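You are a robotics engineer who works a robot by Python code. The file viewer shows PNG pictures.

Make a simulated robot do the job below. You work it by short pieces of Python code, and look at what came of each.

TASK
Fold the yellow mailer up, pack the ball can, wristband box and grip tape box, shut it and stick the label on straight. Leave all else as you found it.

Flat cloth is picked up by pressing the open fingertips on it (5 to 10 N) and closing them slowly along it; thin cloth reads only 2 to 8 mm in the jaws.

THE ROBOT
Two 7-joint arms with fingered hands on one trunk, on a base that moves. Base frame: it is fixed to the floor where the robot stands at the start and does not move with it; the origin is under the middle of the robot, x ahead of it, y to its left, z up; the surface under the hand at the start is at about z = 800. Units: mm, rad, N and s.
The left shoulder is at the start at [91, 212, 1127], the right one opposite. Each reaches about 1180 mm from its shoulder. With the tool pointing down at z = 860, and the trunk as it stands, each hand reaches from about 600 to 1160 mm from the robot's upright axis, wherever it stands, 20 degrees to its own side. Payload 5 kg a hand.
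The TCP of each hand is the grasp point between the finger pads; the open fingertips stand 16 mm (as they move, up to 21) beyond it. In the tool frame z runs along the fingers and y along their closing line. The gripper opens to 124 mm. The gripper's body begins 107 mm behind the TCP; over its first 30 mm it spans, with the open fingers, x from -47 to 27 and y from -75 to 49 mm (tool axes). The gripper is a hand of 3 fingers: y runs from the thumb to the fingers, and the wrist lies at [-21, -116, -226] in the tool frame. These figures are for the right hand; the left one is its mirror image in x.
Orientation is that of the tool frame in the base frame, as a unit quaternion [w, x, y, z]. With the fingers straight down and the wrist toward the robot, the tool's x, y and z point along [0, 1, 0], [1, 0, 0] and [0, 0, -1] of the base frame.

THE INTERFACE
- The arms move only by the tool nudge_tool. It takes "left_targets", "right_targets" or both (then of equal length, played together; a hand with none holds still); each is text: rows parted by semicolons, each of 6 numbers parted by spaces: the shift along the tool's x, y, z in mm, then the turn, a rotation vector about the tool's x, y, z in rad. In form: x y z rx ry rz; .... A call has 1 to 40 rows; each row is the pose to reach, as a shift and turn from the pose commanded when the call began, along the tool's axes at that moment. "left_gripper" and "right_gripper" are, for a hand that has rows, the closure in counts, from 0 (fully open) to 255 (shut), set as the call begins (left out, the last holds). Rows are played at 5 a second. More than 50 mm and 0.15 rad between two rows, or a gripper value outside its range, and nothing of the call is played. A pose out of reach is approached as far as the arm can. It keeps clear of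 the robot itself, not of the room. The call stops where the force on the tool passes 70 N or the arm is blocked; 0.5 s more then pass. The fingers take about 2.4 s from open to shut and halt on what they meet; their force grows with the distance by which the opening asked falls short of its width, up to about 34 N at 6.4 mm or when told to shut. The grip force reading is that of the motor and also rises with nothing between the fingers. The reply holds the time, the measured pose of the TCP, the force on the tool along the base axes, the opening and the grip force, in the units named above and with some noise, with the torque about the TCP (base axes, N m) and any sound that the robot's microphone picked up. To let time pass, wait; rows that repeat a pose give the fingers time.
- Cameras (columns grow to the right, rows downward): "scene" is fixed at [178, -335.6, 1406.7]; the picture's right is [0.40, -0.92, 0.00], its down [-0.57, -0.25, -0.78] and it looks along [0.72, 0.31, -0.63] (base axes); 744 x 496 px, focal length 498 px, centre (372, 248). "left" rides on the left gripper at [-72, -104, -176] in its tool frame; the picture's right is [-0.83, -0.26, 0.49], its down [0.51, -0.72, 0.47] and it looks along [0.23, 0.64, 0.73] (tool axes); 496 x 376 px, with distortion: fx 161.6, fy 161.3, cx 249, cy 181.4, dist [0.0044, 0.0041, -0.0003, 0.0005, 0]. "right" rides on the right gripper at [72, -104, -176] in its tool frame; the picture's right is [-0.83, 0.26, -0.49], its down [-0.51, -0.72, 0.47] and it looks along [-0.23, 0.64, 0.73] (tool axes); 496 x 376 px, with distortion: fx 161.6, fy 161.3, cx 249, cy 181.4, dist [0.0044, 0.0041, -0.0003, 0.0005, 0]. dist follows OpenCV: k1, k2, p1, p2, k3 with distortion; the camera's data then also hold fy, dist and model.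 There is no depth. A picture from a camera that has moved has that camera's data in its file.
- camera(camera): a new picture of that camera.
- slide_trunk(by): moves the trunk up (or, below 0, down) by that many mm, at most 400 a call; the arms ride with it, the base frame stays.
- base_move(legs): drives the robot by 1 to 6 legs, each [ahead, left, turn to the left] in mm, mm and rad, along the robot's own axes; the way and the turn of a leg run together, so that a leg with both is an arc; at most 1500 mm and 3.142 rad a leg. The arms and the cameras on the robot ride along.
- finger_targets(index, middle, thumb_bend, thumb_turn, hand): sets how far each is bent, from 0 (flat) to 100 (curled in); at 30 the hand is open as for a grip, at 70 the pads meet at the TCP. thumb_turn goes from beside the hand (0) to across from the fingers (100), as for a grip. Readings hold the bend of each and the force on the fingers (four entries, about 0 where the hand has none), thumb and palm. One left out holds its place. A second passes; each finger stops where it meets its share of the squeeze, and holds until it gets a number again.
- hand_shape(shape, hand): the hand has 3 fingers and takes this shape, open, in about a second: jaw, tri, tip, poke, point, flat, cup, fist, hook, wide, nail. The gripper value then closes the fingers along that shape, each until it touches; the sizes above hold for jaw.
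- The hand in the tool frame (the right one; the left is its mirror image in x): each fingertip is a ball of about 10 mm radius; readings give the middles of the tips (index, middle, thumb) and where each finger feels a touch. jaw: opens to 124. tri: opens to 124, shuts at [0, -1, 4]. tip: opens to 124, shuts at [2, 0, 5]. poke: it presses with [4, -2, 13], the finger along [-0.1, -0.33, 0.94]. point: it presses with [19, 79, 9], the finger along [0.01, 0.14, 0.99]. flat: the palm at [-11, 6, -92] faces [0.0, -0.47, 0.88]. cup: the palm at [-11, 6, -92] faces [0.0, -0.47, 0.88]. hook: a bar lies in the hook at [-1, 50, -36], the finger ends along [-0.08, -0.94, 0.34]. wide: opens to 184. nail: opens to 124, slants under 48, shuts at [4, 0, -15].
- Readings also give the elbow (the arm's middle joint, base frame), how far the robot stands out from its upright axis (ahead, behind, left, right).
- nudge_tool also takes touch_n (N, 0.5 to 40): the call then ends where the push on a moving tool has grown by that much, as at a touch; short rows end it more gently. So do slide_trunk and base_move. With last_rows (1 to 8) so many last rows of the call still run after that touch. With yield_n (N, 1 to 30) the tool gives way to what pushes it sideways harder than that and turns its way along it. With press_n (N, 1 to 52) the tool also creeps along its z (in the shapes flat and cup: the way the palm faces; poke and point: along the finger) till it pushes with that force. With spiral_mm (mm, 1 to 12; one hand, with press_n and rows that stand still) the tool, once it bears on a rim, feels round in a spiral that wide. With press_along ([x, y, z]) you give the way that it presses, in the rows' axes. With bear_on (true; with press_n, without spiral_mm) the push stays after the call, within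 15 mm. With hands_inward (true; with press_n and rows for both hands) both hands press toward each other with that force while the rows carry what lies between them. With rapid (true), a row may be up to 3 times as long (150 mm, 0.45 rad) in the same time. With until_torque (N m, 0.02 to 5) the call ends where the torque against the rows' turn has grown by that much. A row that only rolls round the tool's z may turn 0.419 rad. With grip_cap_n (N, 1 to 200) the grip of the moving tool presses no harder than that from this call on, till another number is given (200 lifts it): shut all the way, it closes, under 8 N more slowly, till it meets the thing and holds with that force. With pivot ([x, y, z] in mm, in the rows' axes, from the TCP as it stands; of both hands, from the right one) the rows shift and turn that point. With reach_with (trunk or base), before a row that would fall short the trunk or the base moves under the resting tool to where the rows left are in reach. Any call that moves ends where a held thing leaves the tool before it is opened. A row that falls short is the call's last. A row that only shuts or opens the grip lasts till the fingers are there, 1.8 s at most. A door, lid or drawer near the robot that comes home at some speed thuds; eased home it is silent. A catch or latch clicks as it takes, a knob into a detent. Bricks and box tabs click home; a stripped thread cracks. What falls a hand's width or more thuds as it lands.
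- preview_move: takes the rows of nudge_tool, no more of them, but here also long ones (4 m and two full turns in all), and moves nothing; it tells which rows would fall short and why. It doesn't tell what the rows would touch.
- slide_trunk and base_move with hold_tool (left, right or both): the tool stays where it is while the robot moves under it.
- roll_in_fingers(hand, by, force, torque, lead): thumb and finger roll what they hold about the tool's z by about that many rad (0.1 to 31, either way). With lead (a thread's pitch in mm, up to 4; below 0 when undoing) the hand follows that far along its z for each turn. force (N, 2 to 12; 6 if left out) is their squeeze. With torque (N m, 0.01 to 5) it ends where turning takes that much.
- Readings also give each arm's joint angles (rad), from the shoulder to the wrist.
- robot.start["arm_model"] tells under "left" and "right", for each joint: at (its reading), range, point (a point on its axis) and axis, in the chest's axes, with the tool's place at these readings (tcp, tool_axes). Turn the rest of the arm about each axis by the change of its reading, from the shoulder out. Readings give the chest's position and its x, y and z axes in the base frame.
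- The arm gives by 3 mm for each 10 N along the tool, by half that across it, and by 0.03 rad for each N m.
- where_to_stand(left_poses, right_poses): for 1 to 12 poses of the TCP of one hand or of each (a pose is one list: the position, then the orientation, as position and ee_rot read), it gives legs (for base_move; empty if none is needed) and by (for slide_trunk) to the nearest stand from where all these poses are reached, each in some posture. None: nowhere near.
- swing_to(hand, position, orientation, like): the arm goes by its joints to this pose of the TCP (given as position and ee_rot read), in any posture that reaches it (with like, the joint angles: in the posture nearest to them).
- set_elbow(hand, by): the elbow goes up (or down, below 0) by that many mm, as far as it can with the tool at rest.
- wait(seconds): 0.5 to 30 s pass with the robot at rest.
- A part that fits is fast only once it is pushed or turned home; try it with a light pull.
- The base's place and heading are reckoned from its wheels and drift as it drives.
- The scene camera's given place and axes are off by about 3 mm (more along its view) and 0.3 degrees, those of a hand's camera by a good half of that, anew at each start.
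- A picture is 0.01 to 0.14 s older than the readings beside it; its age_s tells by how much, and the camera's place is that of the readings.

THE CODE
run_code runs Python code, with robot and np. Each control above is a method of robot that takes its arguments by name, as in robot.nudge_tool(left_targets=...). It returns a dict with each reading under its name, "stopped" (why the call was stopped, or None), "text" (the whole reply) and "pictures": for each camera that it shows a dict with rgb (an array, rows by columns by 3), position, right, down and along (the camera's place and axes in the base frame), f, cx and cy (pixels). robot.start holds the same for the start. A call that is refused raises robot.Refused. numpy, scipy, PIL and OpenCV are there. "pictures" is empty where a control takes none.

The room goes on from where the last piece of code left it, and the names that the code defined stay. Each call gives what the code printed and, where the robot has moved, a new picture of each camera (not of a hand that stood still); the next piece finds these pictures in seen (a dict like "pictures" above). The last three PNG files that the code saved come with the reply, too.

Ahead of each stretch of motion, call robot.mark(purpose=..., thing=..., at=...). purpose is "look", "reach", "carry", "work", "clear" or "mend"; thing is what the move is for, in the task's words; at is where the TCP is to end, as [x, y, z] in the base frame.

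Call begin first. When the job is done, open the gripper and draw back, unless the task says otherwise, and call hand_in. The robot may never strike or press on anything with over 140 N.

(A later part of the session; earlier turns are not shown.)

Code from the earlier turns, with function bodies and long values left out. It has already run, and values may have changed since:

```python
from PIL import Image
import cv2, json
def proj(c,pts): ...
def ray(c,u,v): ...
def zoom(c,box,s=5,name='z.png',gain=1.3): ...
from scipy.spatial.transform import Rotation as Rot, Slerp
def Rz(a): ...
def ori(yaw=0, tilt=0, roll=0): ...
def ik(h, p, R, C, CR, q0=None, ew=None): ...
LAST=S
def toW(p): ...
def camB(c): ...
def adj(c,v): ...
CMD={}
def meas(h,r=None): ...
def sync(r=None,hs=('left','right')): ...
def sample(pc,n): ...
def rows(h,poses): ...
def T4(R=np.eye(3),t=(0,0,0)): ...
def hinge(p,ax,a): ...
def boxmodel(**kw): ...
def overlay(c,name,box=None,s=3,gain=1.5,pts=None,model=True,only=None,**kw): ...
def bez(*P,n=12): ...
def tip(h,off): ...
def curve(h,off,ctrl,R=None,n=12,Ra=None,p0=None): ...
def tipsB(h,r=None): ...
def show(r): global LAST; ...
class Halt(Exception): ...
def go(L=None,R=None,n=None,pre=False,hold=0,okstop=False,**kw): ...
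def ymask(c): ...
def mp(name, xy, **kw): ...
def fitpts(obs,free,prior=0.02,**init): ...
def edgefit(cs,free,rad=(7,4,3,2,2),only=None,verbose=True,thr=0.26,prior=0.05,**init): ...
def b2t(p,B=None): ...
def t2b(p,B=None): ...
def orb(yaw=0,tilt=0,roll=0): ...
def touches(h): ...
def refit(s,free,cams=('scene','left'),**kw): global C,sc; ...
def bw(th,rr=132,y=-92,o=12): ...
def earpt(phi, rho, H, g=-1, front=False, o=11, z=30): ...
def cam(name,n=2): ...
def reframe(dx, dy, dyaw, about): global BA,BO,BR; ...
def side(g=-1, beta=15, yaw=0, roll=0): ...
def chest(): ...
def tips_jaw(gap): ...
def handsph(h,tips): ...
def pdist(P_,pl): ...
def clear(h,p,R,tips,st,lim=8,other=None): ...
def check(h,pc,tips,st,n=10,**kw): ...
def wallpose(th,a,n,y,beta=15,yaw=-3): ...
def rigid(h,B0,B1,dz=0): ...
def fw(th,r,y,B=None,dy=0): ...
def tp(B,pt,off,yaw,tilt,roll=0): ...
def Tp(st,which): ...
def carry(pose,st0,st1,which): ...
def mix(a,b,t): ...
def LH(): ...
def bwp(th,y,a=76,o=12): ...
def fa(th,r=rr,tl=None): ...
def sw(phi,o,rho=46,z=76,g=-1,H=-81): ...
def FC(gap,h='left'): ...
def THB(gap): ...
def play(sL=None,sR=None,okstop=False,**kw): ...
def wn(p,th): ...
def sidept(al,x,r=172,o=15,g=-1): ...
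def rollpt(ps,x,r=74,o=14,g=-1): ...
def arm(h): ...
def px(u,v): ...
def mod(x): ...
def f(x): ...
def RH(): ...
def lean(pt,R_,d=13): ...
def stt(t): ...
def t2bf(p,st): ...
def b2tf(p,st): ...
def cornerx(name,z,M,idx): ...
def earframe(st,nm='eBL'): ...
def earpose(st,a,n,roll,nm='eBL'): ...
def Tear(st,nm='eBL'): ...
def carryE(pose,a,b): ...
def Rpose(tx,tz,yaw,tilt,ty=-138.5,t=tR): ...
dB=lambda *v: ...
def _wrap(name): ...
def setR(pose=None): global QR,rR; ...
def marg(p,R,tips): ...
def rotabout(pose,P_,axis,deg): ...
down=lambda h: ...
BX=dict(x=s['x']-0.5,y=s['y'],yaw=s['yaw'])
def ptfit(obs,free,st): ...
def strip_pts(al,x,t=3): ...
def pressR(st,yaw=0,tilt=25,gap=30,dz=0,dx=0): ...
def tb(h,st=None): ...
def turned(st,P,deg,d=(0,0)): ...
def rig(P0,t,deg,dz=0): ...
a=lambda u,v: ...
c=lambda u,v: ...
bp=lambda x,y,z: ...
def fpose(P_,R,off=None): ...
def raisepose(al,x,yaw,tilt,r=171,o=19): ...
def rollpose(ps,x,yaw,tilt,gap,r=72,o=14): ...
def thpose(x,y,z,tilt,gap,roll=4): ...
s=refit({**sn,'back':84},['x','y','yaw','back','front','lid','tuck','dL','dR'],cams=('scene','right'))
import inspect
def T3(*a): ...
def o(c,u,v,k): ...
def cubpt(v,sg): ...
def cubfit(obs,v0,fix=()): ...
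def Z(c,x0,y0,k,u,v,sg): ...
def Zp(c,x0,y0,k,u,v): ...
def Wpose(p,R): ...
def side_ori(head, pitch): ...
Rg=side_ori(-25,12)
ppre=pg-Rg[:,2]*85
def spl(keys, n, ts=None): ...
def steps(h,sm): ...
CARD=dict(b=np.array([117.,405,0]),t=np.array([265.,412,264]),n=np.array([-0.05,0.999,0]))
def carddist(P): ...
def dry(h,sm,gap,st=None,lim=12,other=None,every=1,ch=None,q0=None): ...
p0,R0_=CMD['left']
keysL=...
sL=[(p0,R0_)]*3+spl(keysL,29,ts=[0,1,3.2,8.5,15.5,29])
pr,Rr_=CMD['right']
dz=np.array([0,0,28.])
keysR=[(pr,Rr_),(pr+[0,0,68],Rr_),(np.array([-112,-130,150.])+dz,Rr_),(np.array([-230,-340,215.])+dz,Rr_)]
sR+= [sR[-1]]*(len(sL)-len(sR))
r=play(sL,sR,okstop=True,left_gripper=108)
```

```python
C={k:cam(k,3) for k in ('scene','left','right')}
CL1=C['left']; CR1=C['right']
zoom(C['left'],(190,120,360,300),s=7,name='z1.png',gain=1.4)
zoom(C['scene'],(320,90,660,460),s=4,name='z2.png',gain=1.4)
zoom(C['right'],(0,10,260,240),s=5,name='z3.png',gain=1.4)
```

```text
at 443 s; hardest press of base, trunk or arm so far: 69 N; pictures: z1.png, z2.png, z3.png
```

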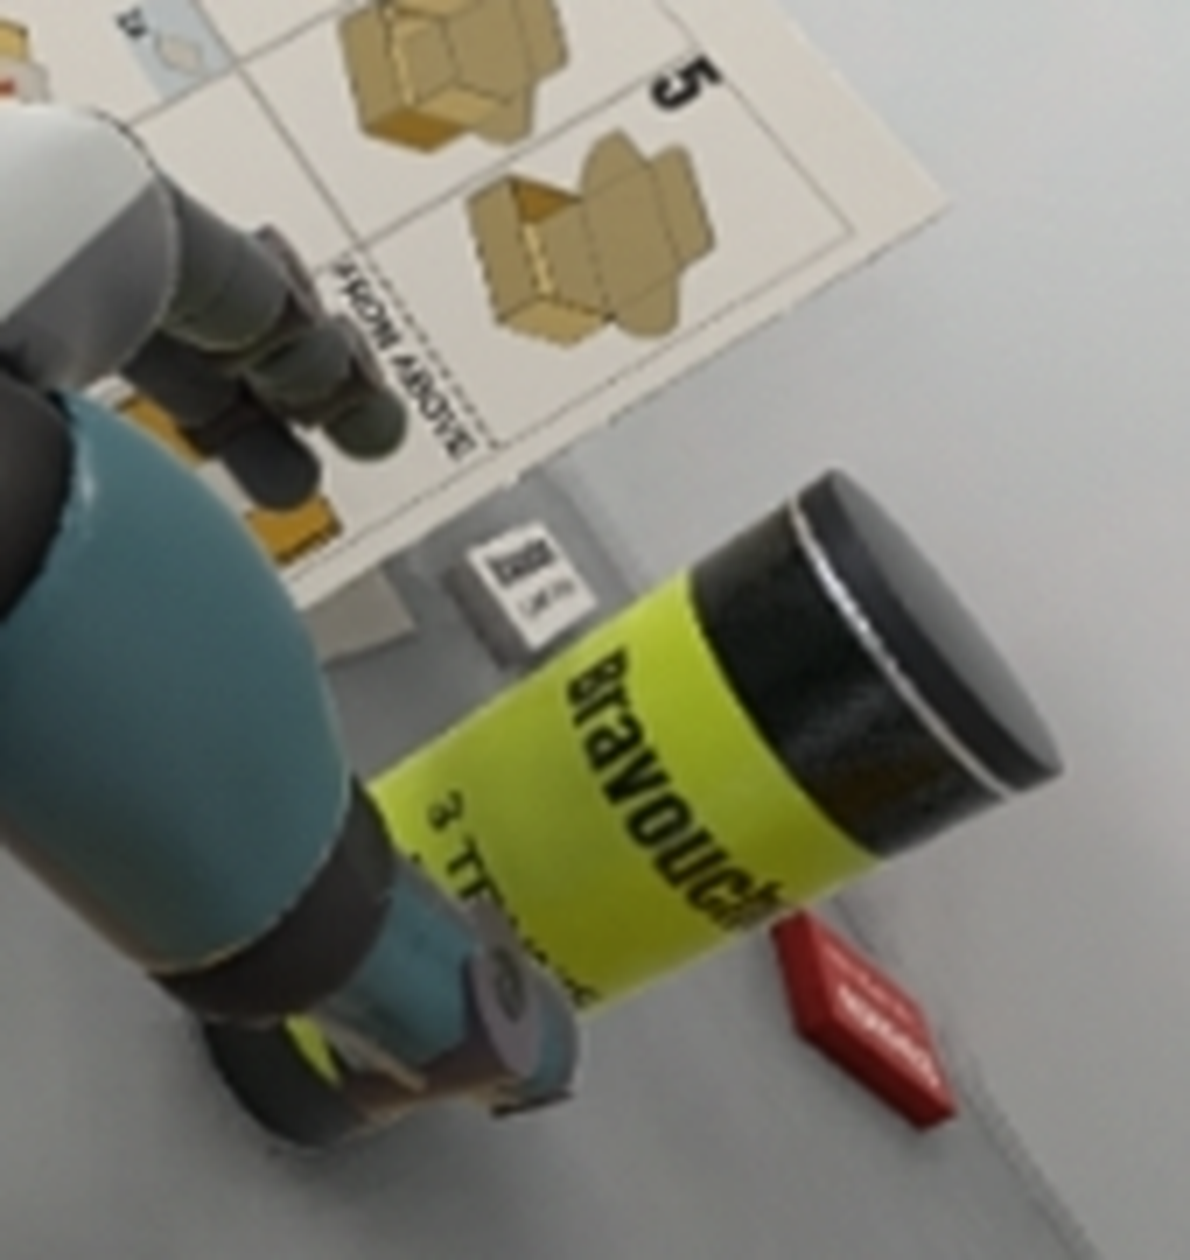

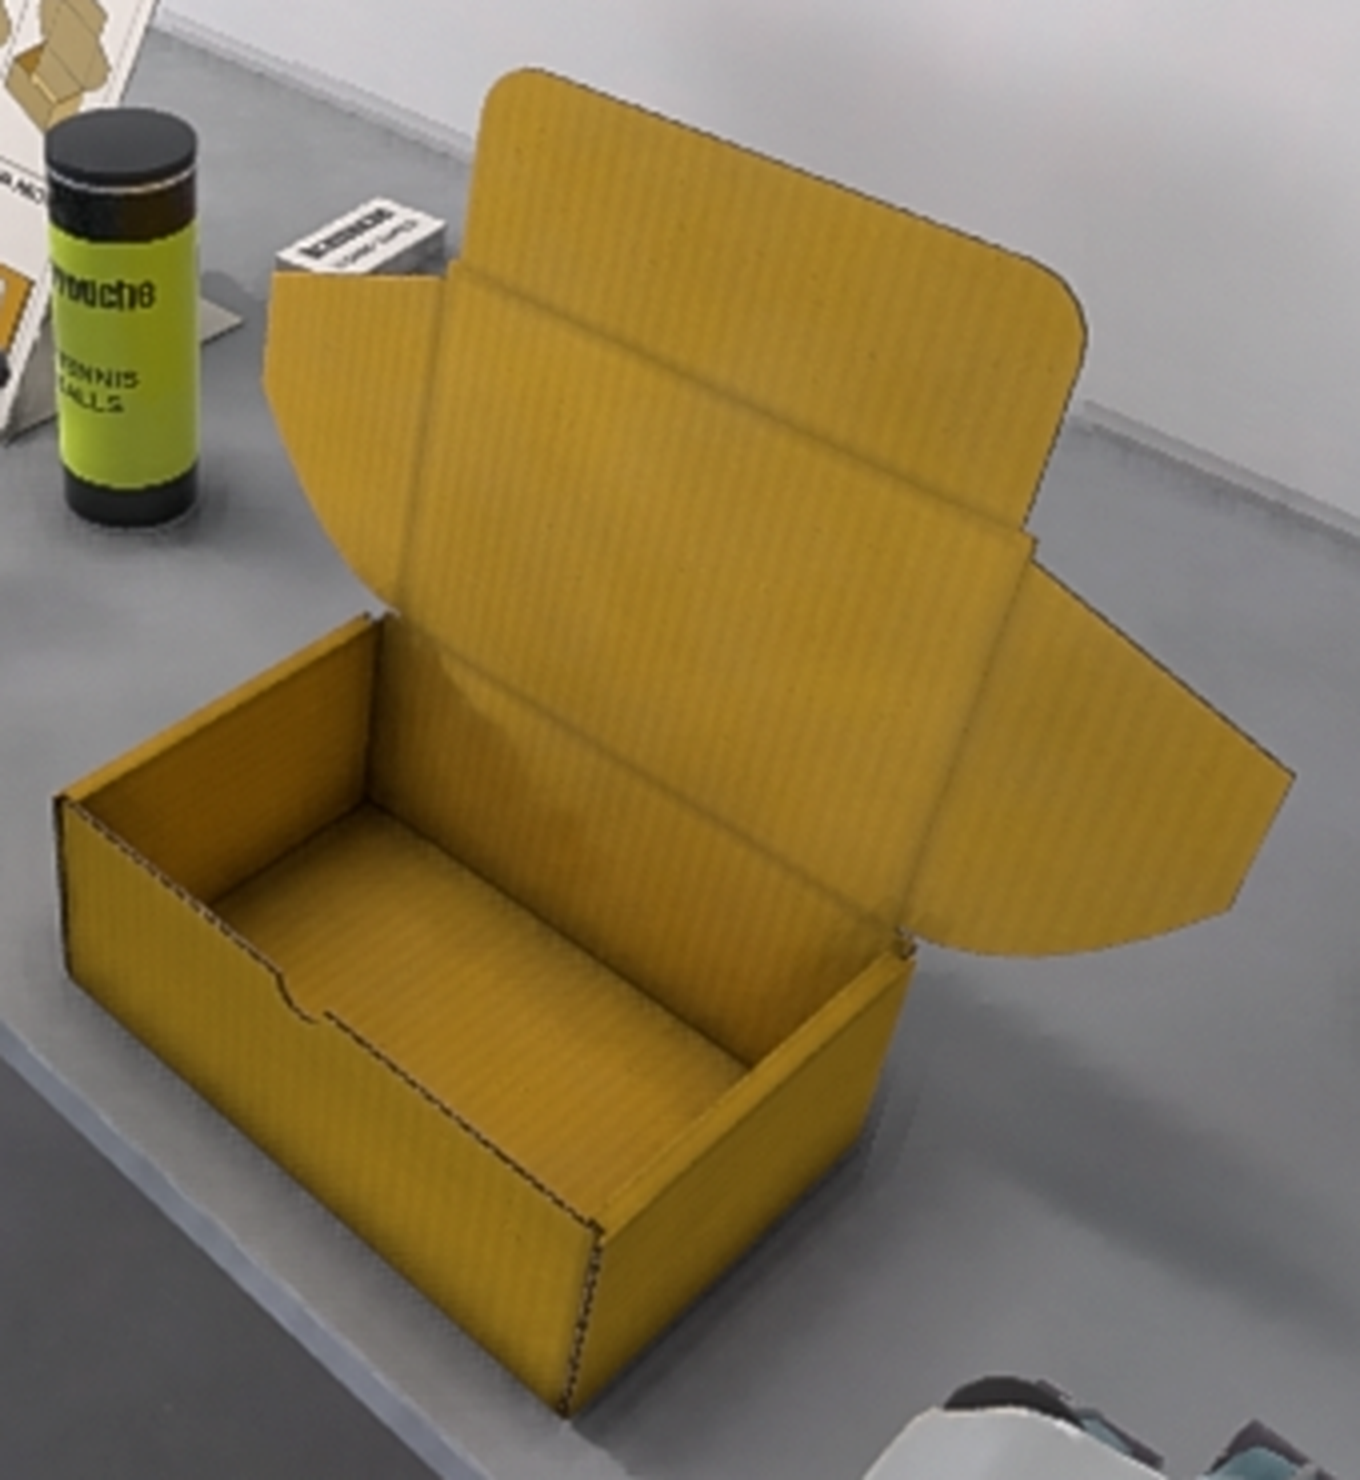

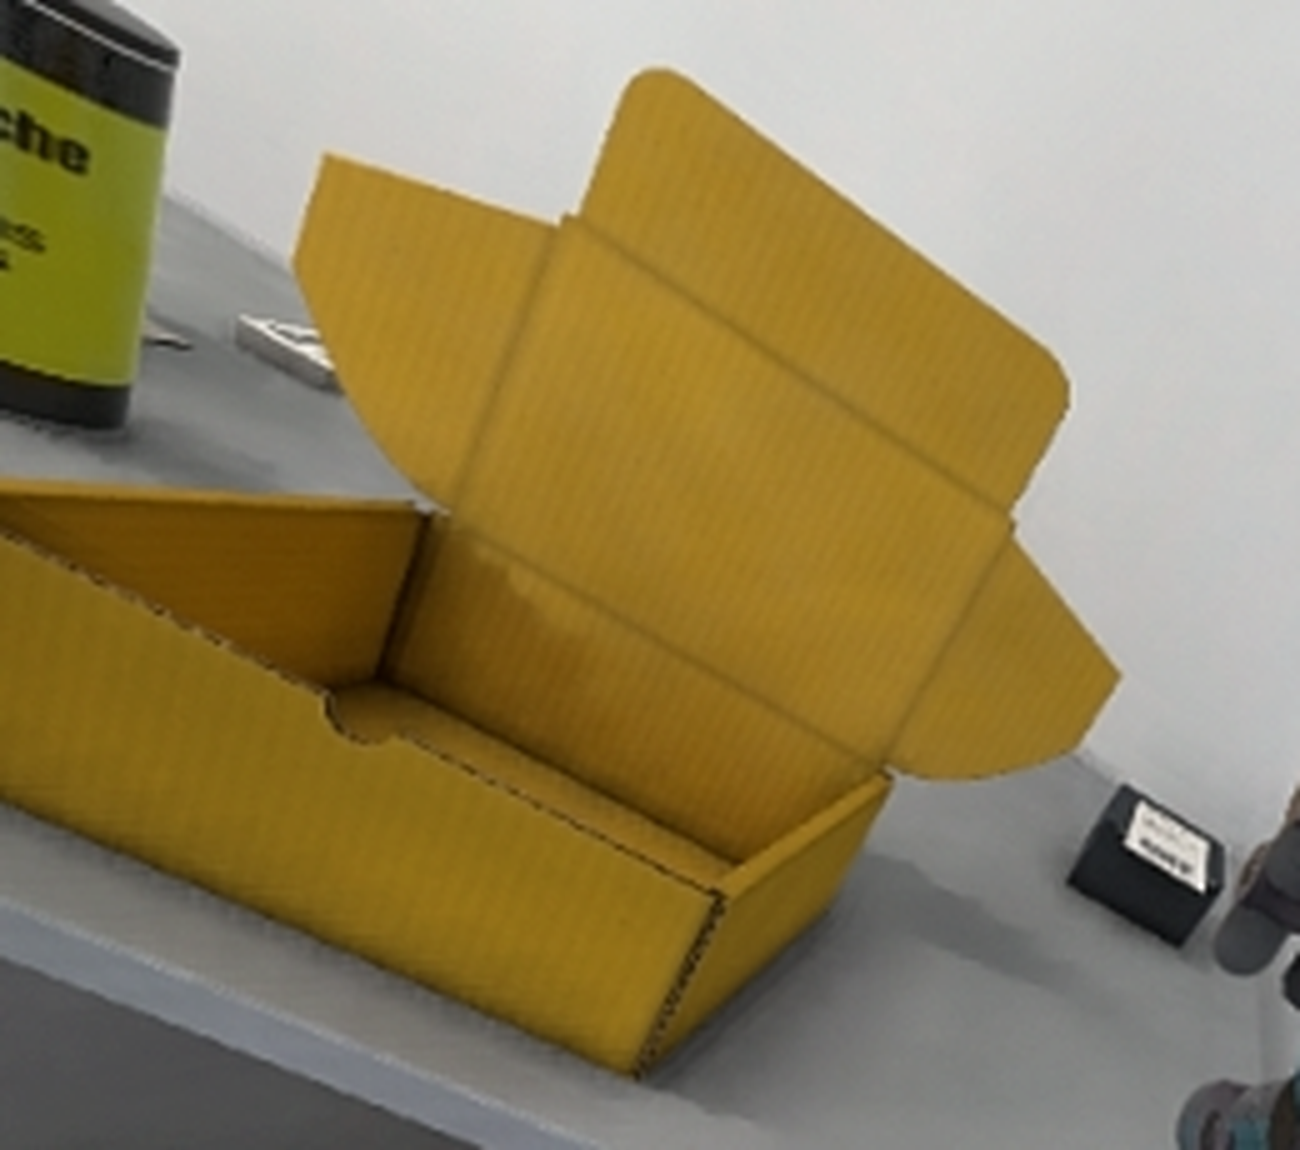

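```python
Sn=C['scene']
def sZ(u,v): return Zp(Sn,320,90,4,u,v)
def rZ(u,v): return Zp(CR1,0,10,5,u,v)
def lZ(u,v): return Zp(CL1,190,120,7,u,v)
PT=dict(bFR=((565,1418),(638,1080)),tFR=((603,1225),(722,893)),tBR=((917,960),(892,778)),tBL=((367,614),(412,501)),inBL=((368,800),(380,677)),
 lidL=((450,262),(564,214)),lidR=((1035,541),(1016,523)),dLtip=((274,271),(325,153)),dL2=((262,380),(293,262)),dRtip=((1296,775),(1122,677)),dR2=((1230,908),(1080,745)),
 notchL=((277,970),(327,692)),notchR=((327,1012),(398,738)))
for k,(a_,b_) in PT.items():
    P_=T3(sZ(*a_),rZ(*b_)); print(k,np.round(P_,1),np.round(np.array(proj(Sn,P_)).ravel()-sZ(*a_)[1:],1),np.round(np.array(proj(CR1,P_)).ravel()-rZ(*b_)[1:],1), np.round(t2bf(P_,s),1))
print('card top',np.round(T3((Sn,368.4-.5,65-.5),lZ(955,207)),1))
# can: tangent planes from left cam
def rayd(c,u,v):
    r=ray(c,u,v); return np.array(r[1] if isinstance(r,tuple) else r,float)
oL=np.array(CL1['position'])
def az(c,u,v):
    d=rayd(c,u,v); return np.degrees(np.arctan2(d[1],d[0]))
a1=[az(*lZ(*p)) for p in [(690,570),(400,765),(790,500)]]; a2=[az(*lZ(*p)) for p in [(885,858),(600,1008),(1005,800)]]
print(a1,a2)
am=np.radians((np.mean(a1)+np.mean(a2))/2); half=np.radians((np.mean(a1)-np.mean(a2))/2)
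for r_ in (35,36,37): print(r_, oL[:2]+r_/np.sin(half)*np.array([np.cos(am),np.sin(am)]))
oS=np.array(Sn['position']); b1=[az(*sZ(*p)) for p in [(52,240),(62,460)]]; b2=[az(*sZ(*p)) for p in [(199,220),(200,460)]]
bm=np.radians((np.mean(b1)+np.mean(b2))/2); hb=np.radians((np.mean(b1)-np.mean(b2))/2)
t_=np.linalg.solve(np.array([[np.cos(am),-np.cos(bm)],[np.sin(am),-np.sin(bm)]]),oS[:2]-oL[:2]); print(oL[:2]+t_[0]*np.array([np.cos(am),np.sin(am)]),t_[0]*np.sin(half),t_[1]*np.sin(hb))
print('top',np.round(T3(lZ(948,622),sZ(121,140)),1))
```

```text
bFR [-107.3 -183.7   -2.8] [0.4 0.5] [-0.3 -0.2] [ -73.7 -123.5   -2.8]
tFR [-103.4 -180.5   97.5] [-0.1 -0.1] [0.1 0. ] [ -69.8 -120.2   97.5]
tBR [  53.9 -186.1  102.4] [-0.6 -0.5] [0.3 0.2] [  87.6 -123.1  102.4]
tBL [ 51.3  69.  104.1] [0.1 0. ] [-0.  -0.1] [ 80.5 131.9 104.1]
inBL [49.6 60.3  6.5] [0.2 0. ] [-0.1 -0.1] [ 78.9 123.2   6.5]
lidL [ 75.9  60.6 259.5] [-0. -0.] [ 0. -0.] [105.3 124.  259.5]
lidR [  73.7 -175.3  260.4] [0.1 0.1] [-0.  -0.1] [ 107.2 -112.   260.4]
dLtip [ 73.3 149.7 221.5] [0.3 0. ] [-0.3 -0.3] [101.1 213.  221.5]
dL2 [ 69.9 151.2 170.9] [0.7 0.1] [-0.7 -0.5] [ 97.7 214.5 170.9]
dRtip [  82.6 -263.7  220.2] [0.6 0.5] [-0.2 -0.2] [ 117.6 -200.2  220.2]
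dR2 [  71.6 -264.2  174.3] [0.2 0.2] [-0.1 -0.1] [ 106.6 -200.8  174.3]
notchL [-107.8  -43.5  100.7] [-0.2 -0.1] [0.3 0.1] [-76.6  16.6 100.7]
notchR [-104.   -64.    94.1] [-0.2 -0.1] [0.2 0.1] [-72.5  -3.8  94.1]
card top [259.8 406.2 264.1]
[np.float64(4.44294449503099), np.float64(4.5961691880394895), np.float64(4.509359955795481)] [np.float64(-11.265360544731179), np.float64(-11.329561565532869), np.float64(-11.411455469087786)]
35 [123.67478874 314.42854628]
36 [130.91407186 313.99722995]
37 [138.15335498 313.56591361]
[130.27115907 314.03553468] 35.91119109771378 36.08017105713963
top [129.2 312.4 203.6]
at 443 s; hardest press of base, trunk or arm so far: 69 N; pictures: none, as the robot has not moved
```

```python
s.update(x=-29,y=-57.5,yaw=-0.5,dL=0,dR=0); BX.update(x=s['x'],y=s['y'],yaw=s['yaw']); bx=Rz(np.radians(s['yaw']))
CAN=np.array([130.3,314.]); CARD['t']=np.array([260.,406,264])
pg=np.array([130.3,314,107.])-Rg[:,2]*6
sL=spl([CMD['left'],(pg-Rg[:,2]*45,Rg),(pg,Rg)],5,ts=[0,2,5])
dry('left',sL,105,every=2)
robot.mark(purpose='reach',thing='ball can',at=toW(pg).tolist())
r=play(sL,None)
r=play([(pg,Rg)]*4,None,left_gripper=255,grip_cap_n=26)
print(touches('left'))
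```

```text
0 [ 71. 345. 123.] e0.0 q [ 1.   0.7 -1.1  1.9 -0.6 -1.3  2.9] card midT 54 fa 311 wz 148 []
2 [ 99. 327. 114.] e0.0 q [ 1.   0.6 -1.1  1.8 -0.6 -1.3  2.9] card midT 31 fa 285 wz 139 []
4 [125. 316. 108.] e0.0 q [ 1.1  0.6 -1.1  1.7 -0.6 -1.2  2.9] card mid 16 fa 263 wz 134 []
t=444.1 stop=None
 left: B[126.2 315.6 108.8] F[-0.5 -0.4  0.2] gap 105.2 g 0.0 elb[-446.  612.   85.] ff[0.0, 0.0, 0.0, 0.0, 0.0, 0.0] tips[[159, 369, 117], [155, 373, 91], [102, 256, 107]]
 right: B[-219.1 -343.   221.6] F[-0.2 -0.4  0. ] gap 30.9 g 0.0 elb[-759. -415.  655.] ff[0.0, 0.0, 0.0, 0.1, 0.1, 0.1] tips[[-195, -333, 229], [-194, -359, 230], [-241, -343, 205]]
t=446.4 stop=None
 left: B[125.7 316.9 108.7] F[ 0.6 -0.4  0.9] gap 63.5 g 26.5 elb[-443.  612.   81.] ff[15.3, 8.5, 0.0, 0.1, 23.6, 0.0] tips[[149, 350, 115], [143, 352, 92], [110, 273, 107]]
 right: B[-219.2 -343.   221.5] F[-0.2 -0.1 -0.1] gap 30.9 g 0.2 elb[-759. -415.  655.] ff[0.0, 0.0, 0.0, 0.0, 0.0, 0.0] tips[[-195, -333, 229], [-194, -359, 230], [-241, -343, 204]]
   left_mean force [-0.02, -0.05, 0.12]
   left_touch [[-7.9, 32.7, 4.0], [15.1, 33.0, 5.4], [-0.2, -38.5, 5.4]]
   right_mean force [0.05, -0.01, 0.1]
[[145.0, 344.0, 116.0], [142.0, 346.0, 93.0], [114.0, 280.0, 108.0]]
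at 446 s; hardest press of base, trunk or arm so far: 69 N; pictures: scene, left
```

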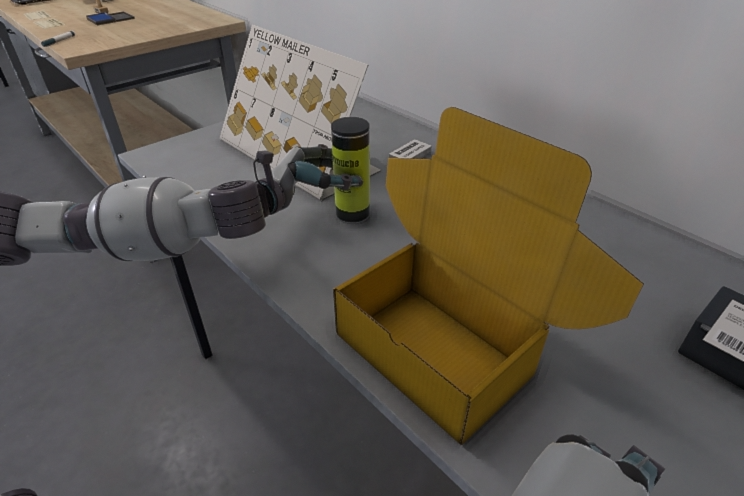

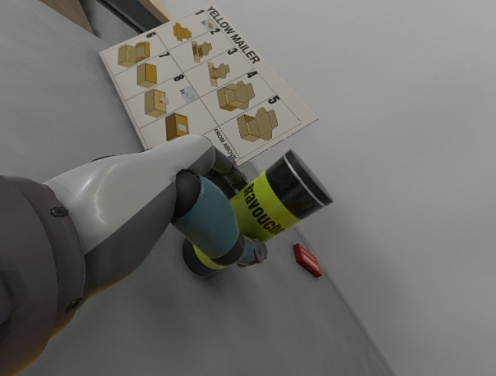

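```python
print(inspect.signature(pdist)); 
pm,Rm=meas('left')
can_c=Rm.T@(np.array([128.8,312.5,101.5])-pm); can_a=Rm.T@np.array([0,0,1.]); print(can_c,can_a)
hd=np.radians(-25); F0=np.column_stack([[np.cos(hd),np.sin(hd),0],[-np.sin(hd),np.cos(hd),0],[0,0,1]])
Mx=np.column_stack([[0,0,-1.],[1,0,0],[0,-1,0]])
def canpose(cb,t):
    R=bx@Rot.from_euler('y',-t,degrees=True).as_matrix()@Mx@F0.T@Rm
    return bp(*cb)-R@can_c,R
ph,Rh=canpose((-4,0,165),3); print(np.round(ph),np.round(Rh,2))
Rs_=Slerp([0,1],Rot.from_matrix([Rg,Rh]))
keys=[CMD['left'],(pg+[-12,2,40],Rg),(np.array([10,255,205.]),Rs_(0.45).as_matrix()),(np.array([-40,90,205.]),Rs_(0.9).as_matrix()),(ph,Rh)]
sL=spl(keys,21,ts=[0,2.3,9.5,16,21]); print(steps('left',sL))
for i,(p,R) in enumerate(sL):
    A=np.array([p+R@(can_c+can_a*t) for t in np.linspace(-101,101,9)])
    Ab=np.array([t2bf(a,s) for a in A])
    dl=np.sqrt(np.maximum(88+0.1*(Ab[:,2]-100)-Ab[:,0],0)**2+np.maximum(np.abs(Ab[:,1])-210,0)**2).min()-36
    dw=np.sqrt(np.maximum(np.abs(Ab[:,0])-82,0)**2+np.maximum(np.abs(Ab[:,1])-128,0)**2+np.maximum(Ab[:,2]-103,0)**2).min()-36
    print(i,'lid %d walls %d card %d'%(dl,dw,carddist(A).min()-36),end=' | ')
print()
CANo=CAN; CAN=np.array([2000.,2000])
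dry('left',sL,64,every=4)
for t in (0,3,6):
  for x in (-8,-4,0):
    print(t,x,clear('left',*canpose((x,0,39),t),tips_jaw(70),s,lim=6))
```

```text
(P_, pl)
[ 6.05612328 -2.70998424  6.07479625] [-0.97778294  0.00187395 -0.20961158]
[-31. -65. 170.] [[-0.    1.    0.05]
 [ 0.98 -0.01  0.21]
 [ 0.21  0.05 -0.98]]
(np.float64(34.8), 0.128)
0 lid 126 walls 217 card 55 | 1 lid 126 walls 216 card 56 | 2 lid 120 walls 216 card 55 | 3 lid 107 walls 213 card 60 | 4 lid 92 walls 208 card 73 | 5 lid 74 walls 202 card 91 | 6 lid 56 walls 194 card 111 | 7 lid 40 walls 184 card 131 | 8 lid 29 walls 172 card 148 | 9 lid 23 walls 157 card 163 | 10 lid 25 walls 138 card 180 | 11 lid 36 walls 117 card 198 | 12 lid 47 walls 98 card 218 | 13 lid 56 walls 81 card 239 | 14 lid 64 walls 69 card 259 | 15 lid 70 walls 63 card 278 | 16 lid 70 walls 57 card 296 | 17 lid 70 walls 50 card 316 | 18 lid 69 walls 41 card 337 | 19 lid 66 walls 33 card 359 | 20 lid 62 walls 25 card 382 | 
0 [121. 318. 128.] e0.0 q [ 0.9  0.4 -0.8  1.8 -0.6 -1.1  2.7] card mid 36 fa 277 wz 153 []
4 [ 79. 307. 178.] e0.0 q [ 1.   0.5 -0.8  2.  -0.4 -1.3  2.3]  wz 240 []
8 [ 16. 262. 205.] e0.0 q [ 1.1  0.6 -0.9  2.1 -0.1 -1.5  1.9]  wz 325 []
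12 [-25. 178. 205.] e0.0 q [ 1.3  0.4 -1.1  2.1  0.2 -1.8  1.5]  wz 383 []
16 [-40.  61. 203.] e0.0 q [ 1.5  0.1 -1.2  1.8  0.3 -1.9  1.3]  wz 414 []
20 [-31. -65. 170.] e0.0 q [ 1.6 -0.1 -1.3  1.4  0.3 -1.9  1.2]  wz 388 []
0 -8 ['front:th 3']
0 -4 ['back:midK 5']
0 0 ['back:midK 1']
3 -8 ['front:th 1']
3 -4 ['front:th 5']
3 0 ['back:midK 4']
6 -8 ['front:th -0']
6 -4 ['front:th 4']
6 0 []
at 446 s; hardest press of base, trunk or arm so far: 69 N; pictures: none, as the robot has not moved
```

```python
ph,Rh=canpose((-3,0,155),4)
keys=[CMD['left'],(pg+[-14,2,40],Rg),(np.array([-5,255,205.]),Rs_(0.45).as_matrix()),(np.array([-45,90,205.]),Rs_(0.9).as_matrix()),(ph,Rh)]
sL=spl(keys,21,ts=[0,2.3,9.5,16,21]); print(steps('left',sL))
robot.mark(purpose='carry',thing='ball can',at=toW(canpose((-3,0,39),4)[0]).tolist())
r=play(sL,None)
C={k:cam(k,2) for k in ('scene','left','right')}
zoom(C['scene'],(280,110,600,460),s=4,name='z1.png',gain=1.4)
overlay(C['left'],'z2.png',s=3,model=False)
```

```text
(np.float64(35.9), 0.128)
t=451.2 stop=None
 left: B[-27.8 -63.8 160.3] F[ 0.6  0.8 -2.2] gap 62.2 g 25.5 elb[-202.  347.  376.] ff[16.1, 8.2, 0.1, 0.1, 24.1, 0.1] tips[[11, -71, 156], [12, -47, 162], [-74, -62, 153]]
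 right: B[-220.  -342.   222.6] F[-1.2  0.2  0.3] gap 30.9 g 0.2 elb[-759. -415.  655.] ff[0.0, 0.0, 0.0, 0.0, 0.1, 0.0] tips[[-196, -332, 230], [-195, -358, 231], [-242, -342, 206]]
   left_touch [[-7.9, 32.3, 4.1], [16.0, 32.8, 6.4], [0.2, -39.3, 4.8]]
at 451 s; hardest press of base, trunk or arm so far: 69 N; pictures: scene, left, z1.png, z2.png
```

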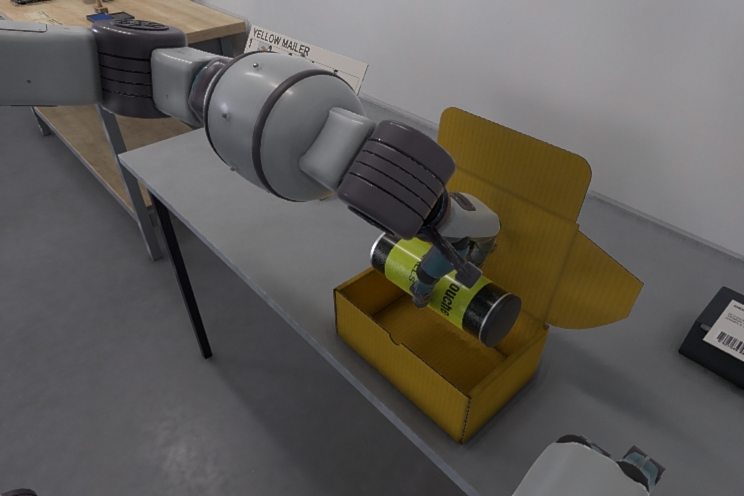

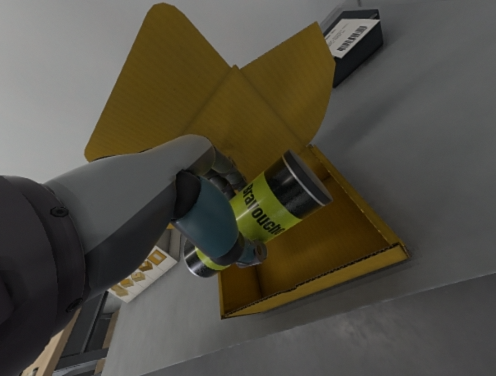

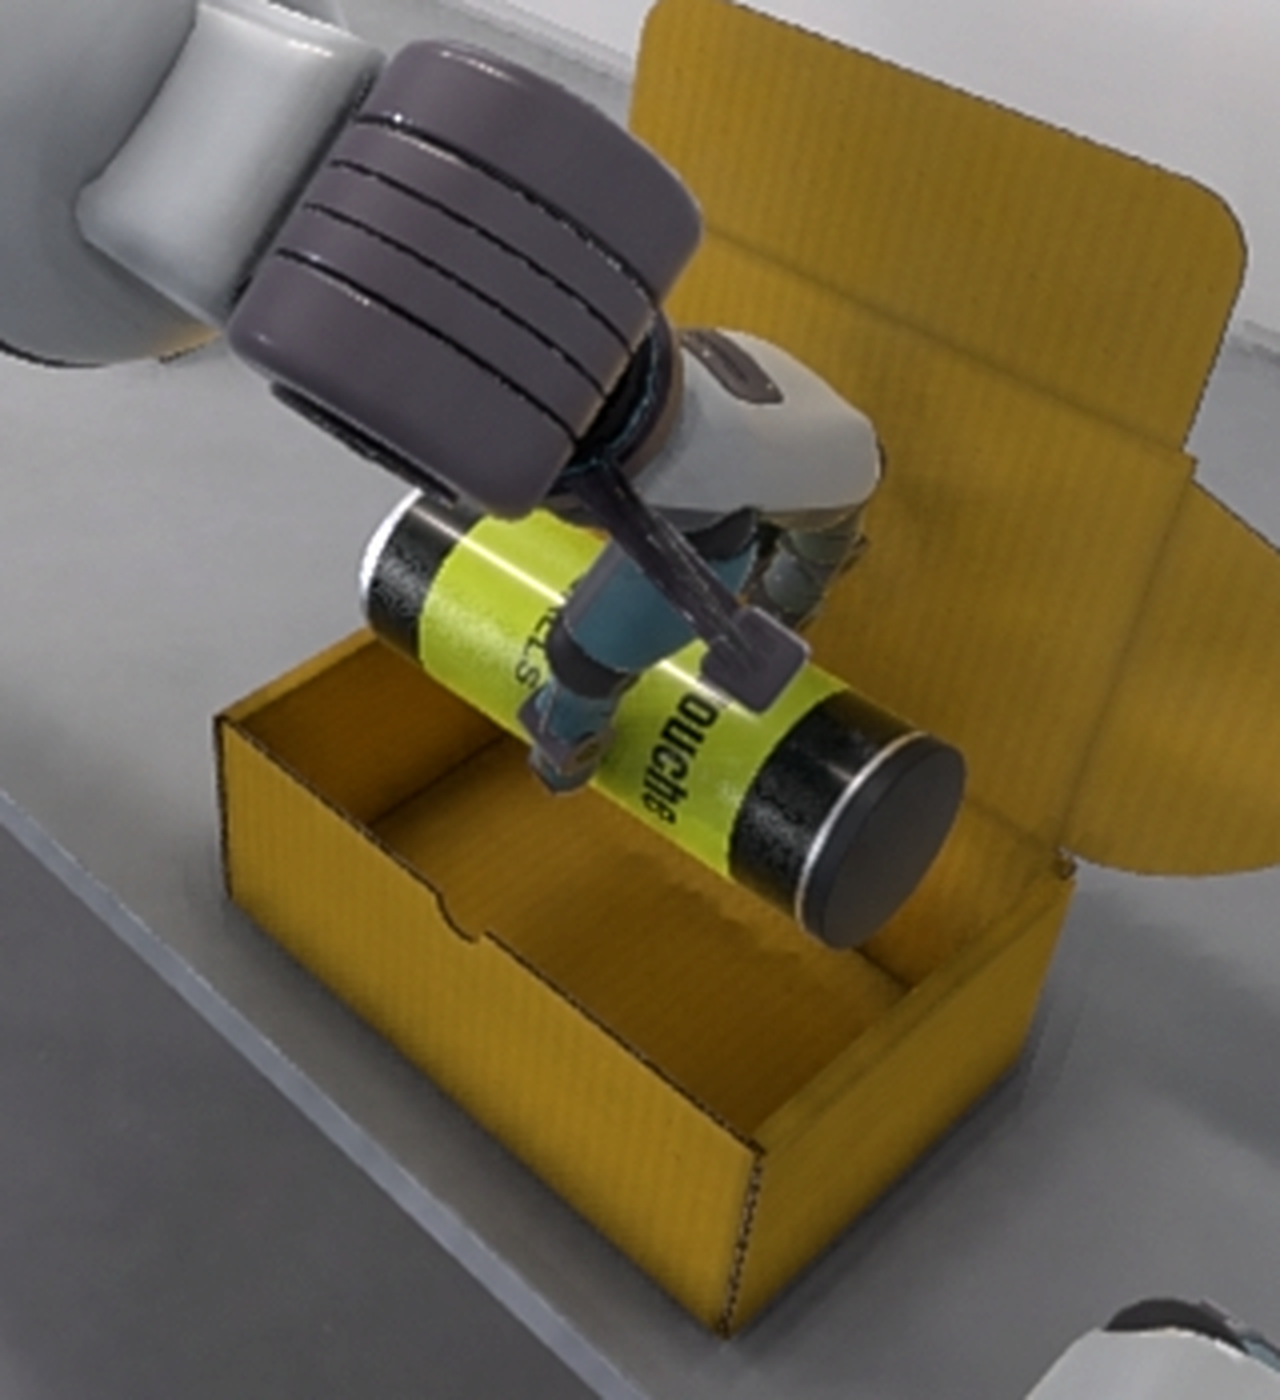

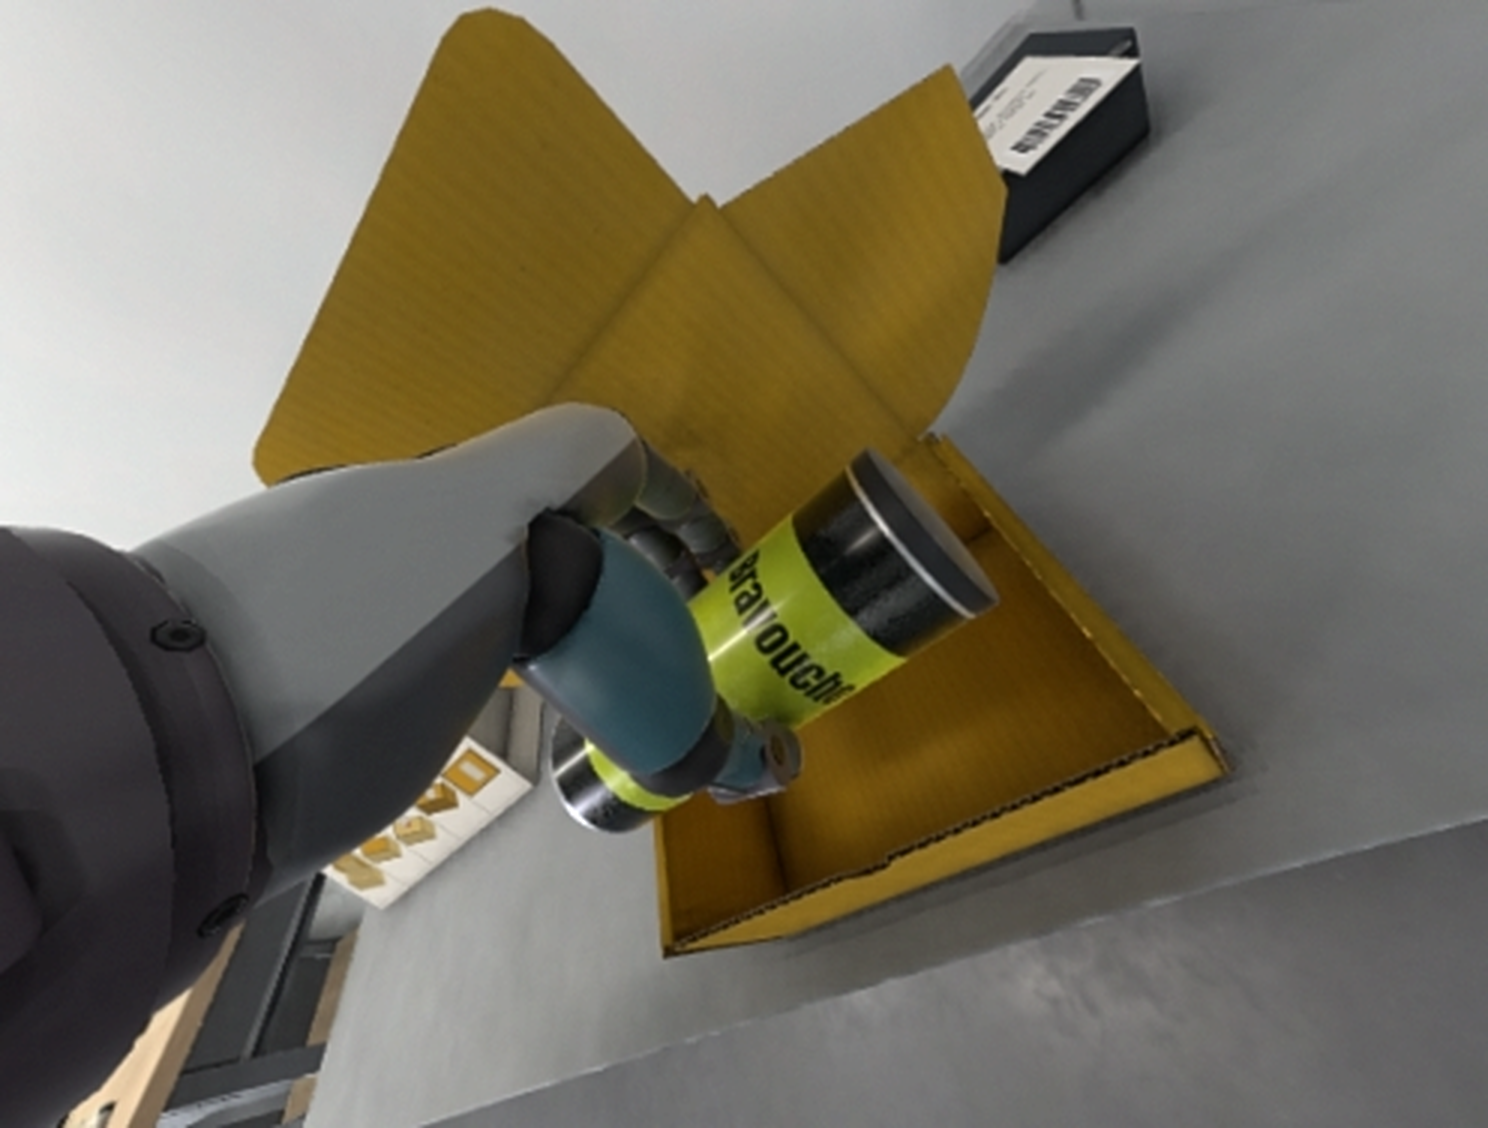

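```python
CL2=C['left']; Sn=C['scene']
def sZ(u,v): return Zp(Sn,280,110,4,u,v)
def lZ(u,v): return Zp(CL2,0,0,3,u,v)
print('cap centre',np.round(T3(sZ(893,846),lZ(935,525)),1))
print('tFR',np.round(T3(sZ(762,1152),lZ(1203,727)),1),'tBR',np.round(T3(sZ(1076,880),lZ(943,437)),1),'tFL',np.round(T3(sZ(215,717),lZ(667,955)),1))
pm,Rm2=meas('left'); print('pred',np.round(pm+Rm2@(can_c+can_a*101.5),1),np.round(pm+Rm2@(can_c-can_a*101.5),1))
pts=[pm+Rm2@(can_c+can_a*t)+36*np.array([np.cos(a),0,np.sin(a)]) for t in (-101.5,101.5) for a in np.linspace(0,2*np.pi,24)]
def dots(c,pts,name,box,k,gain=1.3,col=(255,0,0)):
    im=np.clip(c['rgb'].astype(float)*gain,0,255).astype(np.uint8)[box[1]:box[3],box[0]:box[2]]
    im=cv2.resize(im,None,fx=k,fy=k,interpolation=cv2.INTER_CUBIC)
    for P_ in pts:
        u,v=np.array(proj(c,np.array(P_,float))).ravel()
        cv2.circle(im,(int((u+.5-box[0])*k),int((v+.5-box[1])*k)),3,col,-1)
    Image.fromarray(im).save(name)
dots(Sn,pts,'z1.png',(330,200,570,400),5); dots(C['right'],pts,'z2.png',(0,0,220,230),5)
```

```text
cap centre [ -23.2 -156.9  148.8]
tFR [-107.2 -180.9   98.1] tBR [  66.9 -181.5   86.7] tFL [-108.8   74.4  100.2]
pred [ -30.5 -158.1  155.1] [-29.8  44.9 155.9]
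at 451 s; hardest press of base, trunk or arm so far: 69 N; pictures: z1.png, z2.png
```

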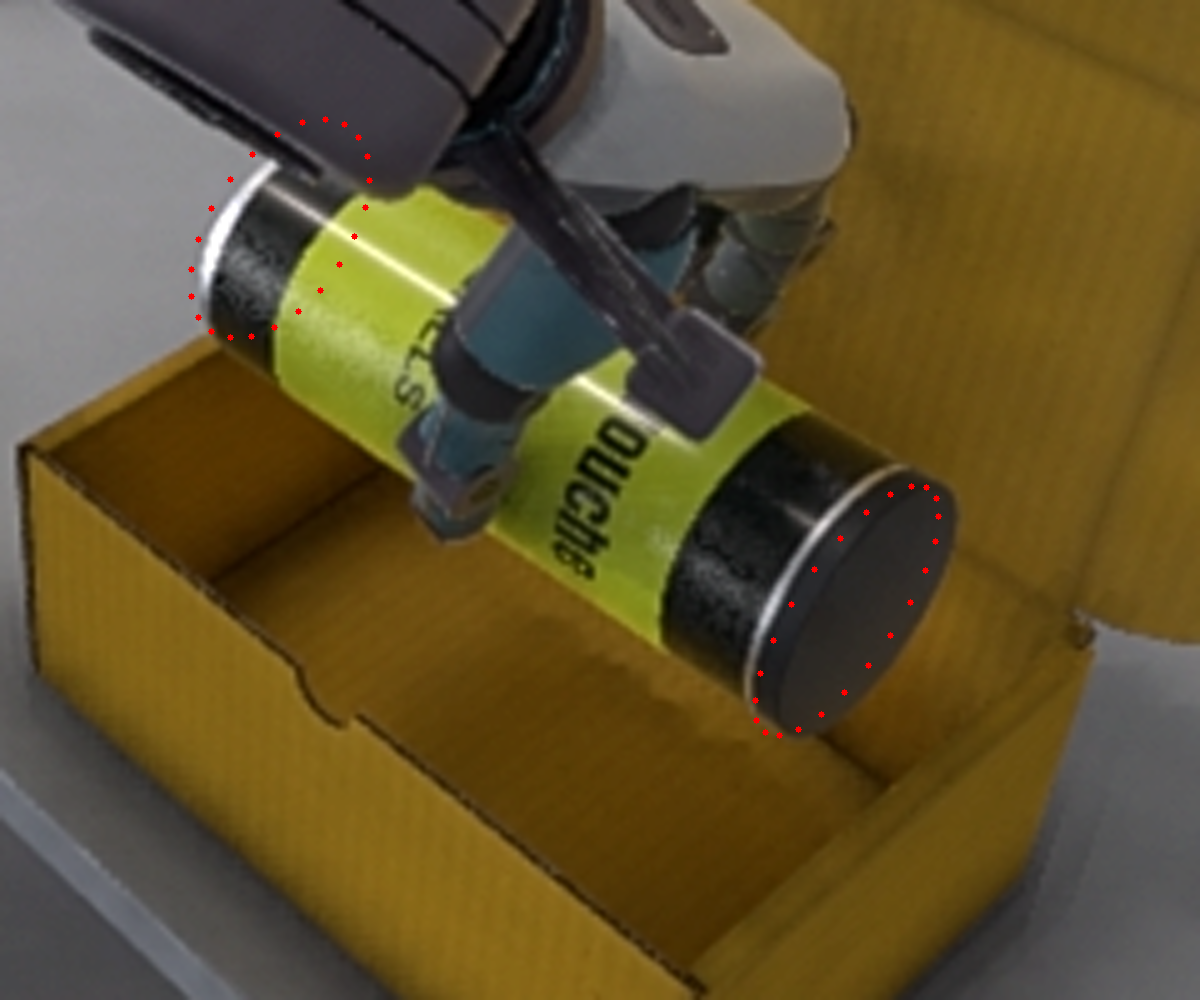

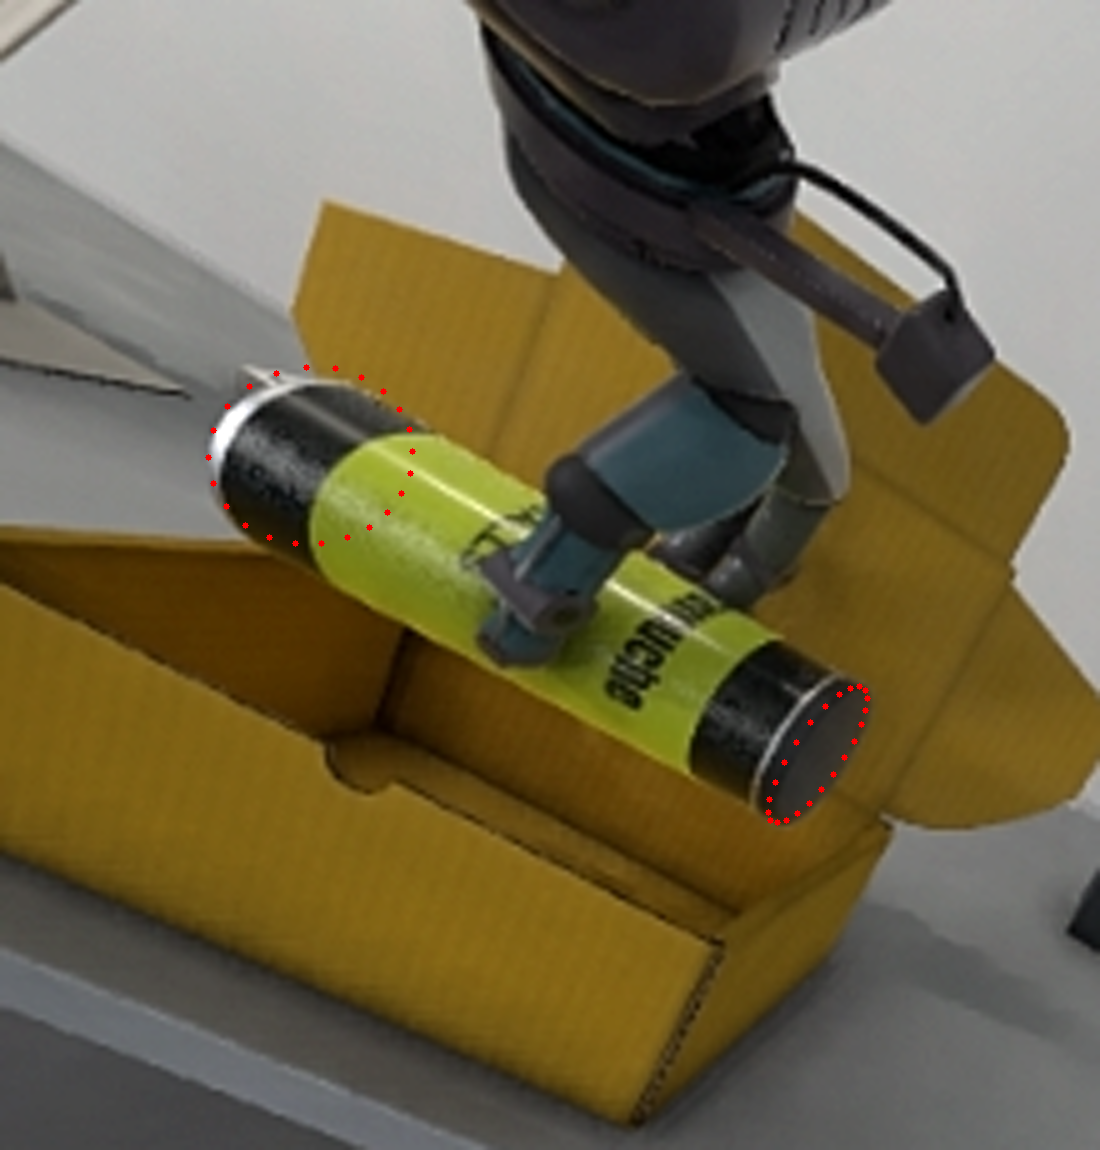

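```python
p1,R1=canpose((-4,1.5,62),4)
r=play(spl([CMD['left'],(p1,R1)],5),None,okstop=True)
if abs(r['left_force'][2]+2.2)<2.5:
    p2,R2=canpose((-4,1.5,34),4)
    r=play(spl([CMD['left'],(p2,R2)],6),None,okstop=True,touch_n=3.5)
pm,Rm2=meas('left'); print('can centre',np.round(t2bf(pm+Rm2@can_c,s),1))
```

```text
t=452.7 stop=None
 left: B[-28.2 -63.7  63.3] F[ 0.5 -0.6 -2. ] gap 62.2 g 25.7 elb[-216.  346.  327.] ff[15.4, 8.8, 0.1, 0.0, 24.3, 0.0] tips[[11, -71, 59], [11, -47, 65], [-74, -62, 56]]
 right: B[-219.9 -341.8  221. ] F[0.8 0.7 0.3] gap 30.9 g 0.1 elb[-759. -415.  655.] ff[0.0, 0.1, 0.1, 0.0, 0.0, 0.0] tips[[-196, -332, 229], [-194, -358, 230], [-242, -342, 204]]
   left_touch [[-8.7, 33.3, 3.8], [14.9, 31.3, 5.9], [0.2, -39.4, 5.1]]
  off by left [ 2.5 -0.5 -3.5]
t=454.4 stop=stopped in row 6 (left hand): the force on the tool changed by as much as was asked; the commanded pose now lies on the row's line, as far along as the tool got
 left: B[-28.8 -62.8  45.8] F[ 0.2  0.1 -1.6] gap 62.5 g 26.3 elb[-219.  344.  322.] ff[16.2, 9.0, 0.1, 0.0, 24.8, 0.0] tips[[10, -70, 41], [11, -46, 47], [-74, -61, 39]]
 right: B[-220.  -342.   220.6] F[-0.3 -0.3 -0.1] gap 30.9 g 0.1 elb[-759. -415.  655.] ff[0.0, 0.1, 0.0, 0.1, 0.1, 0.0] tips[[-196, -332, 228], [-194, -358, 229], [-242, -342, 204]]
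   left_touch [[-7.2, 33.2, 5.0], [14.6, 32.2, 5.9], [0.5, -38.9, 5.2]]
   stopped in row 6 (left hand) the force on the tool changed by as much as was asked; the commanded pose now lies on the row's line, as far along as the tool got
  off by left [1.9 0.4 7. ]
can centre [-2.2  1.9 41. ]
at 454 s; hardest press of base, trunk or arm so far: 69 N; pictures: scene, left
```

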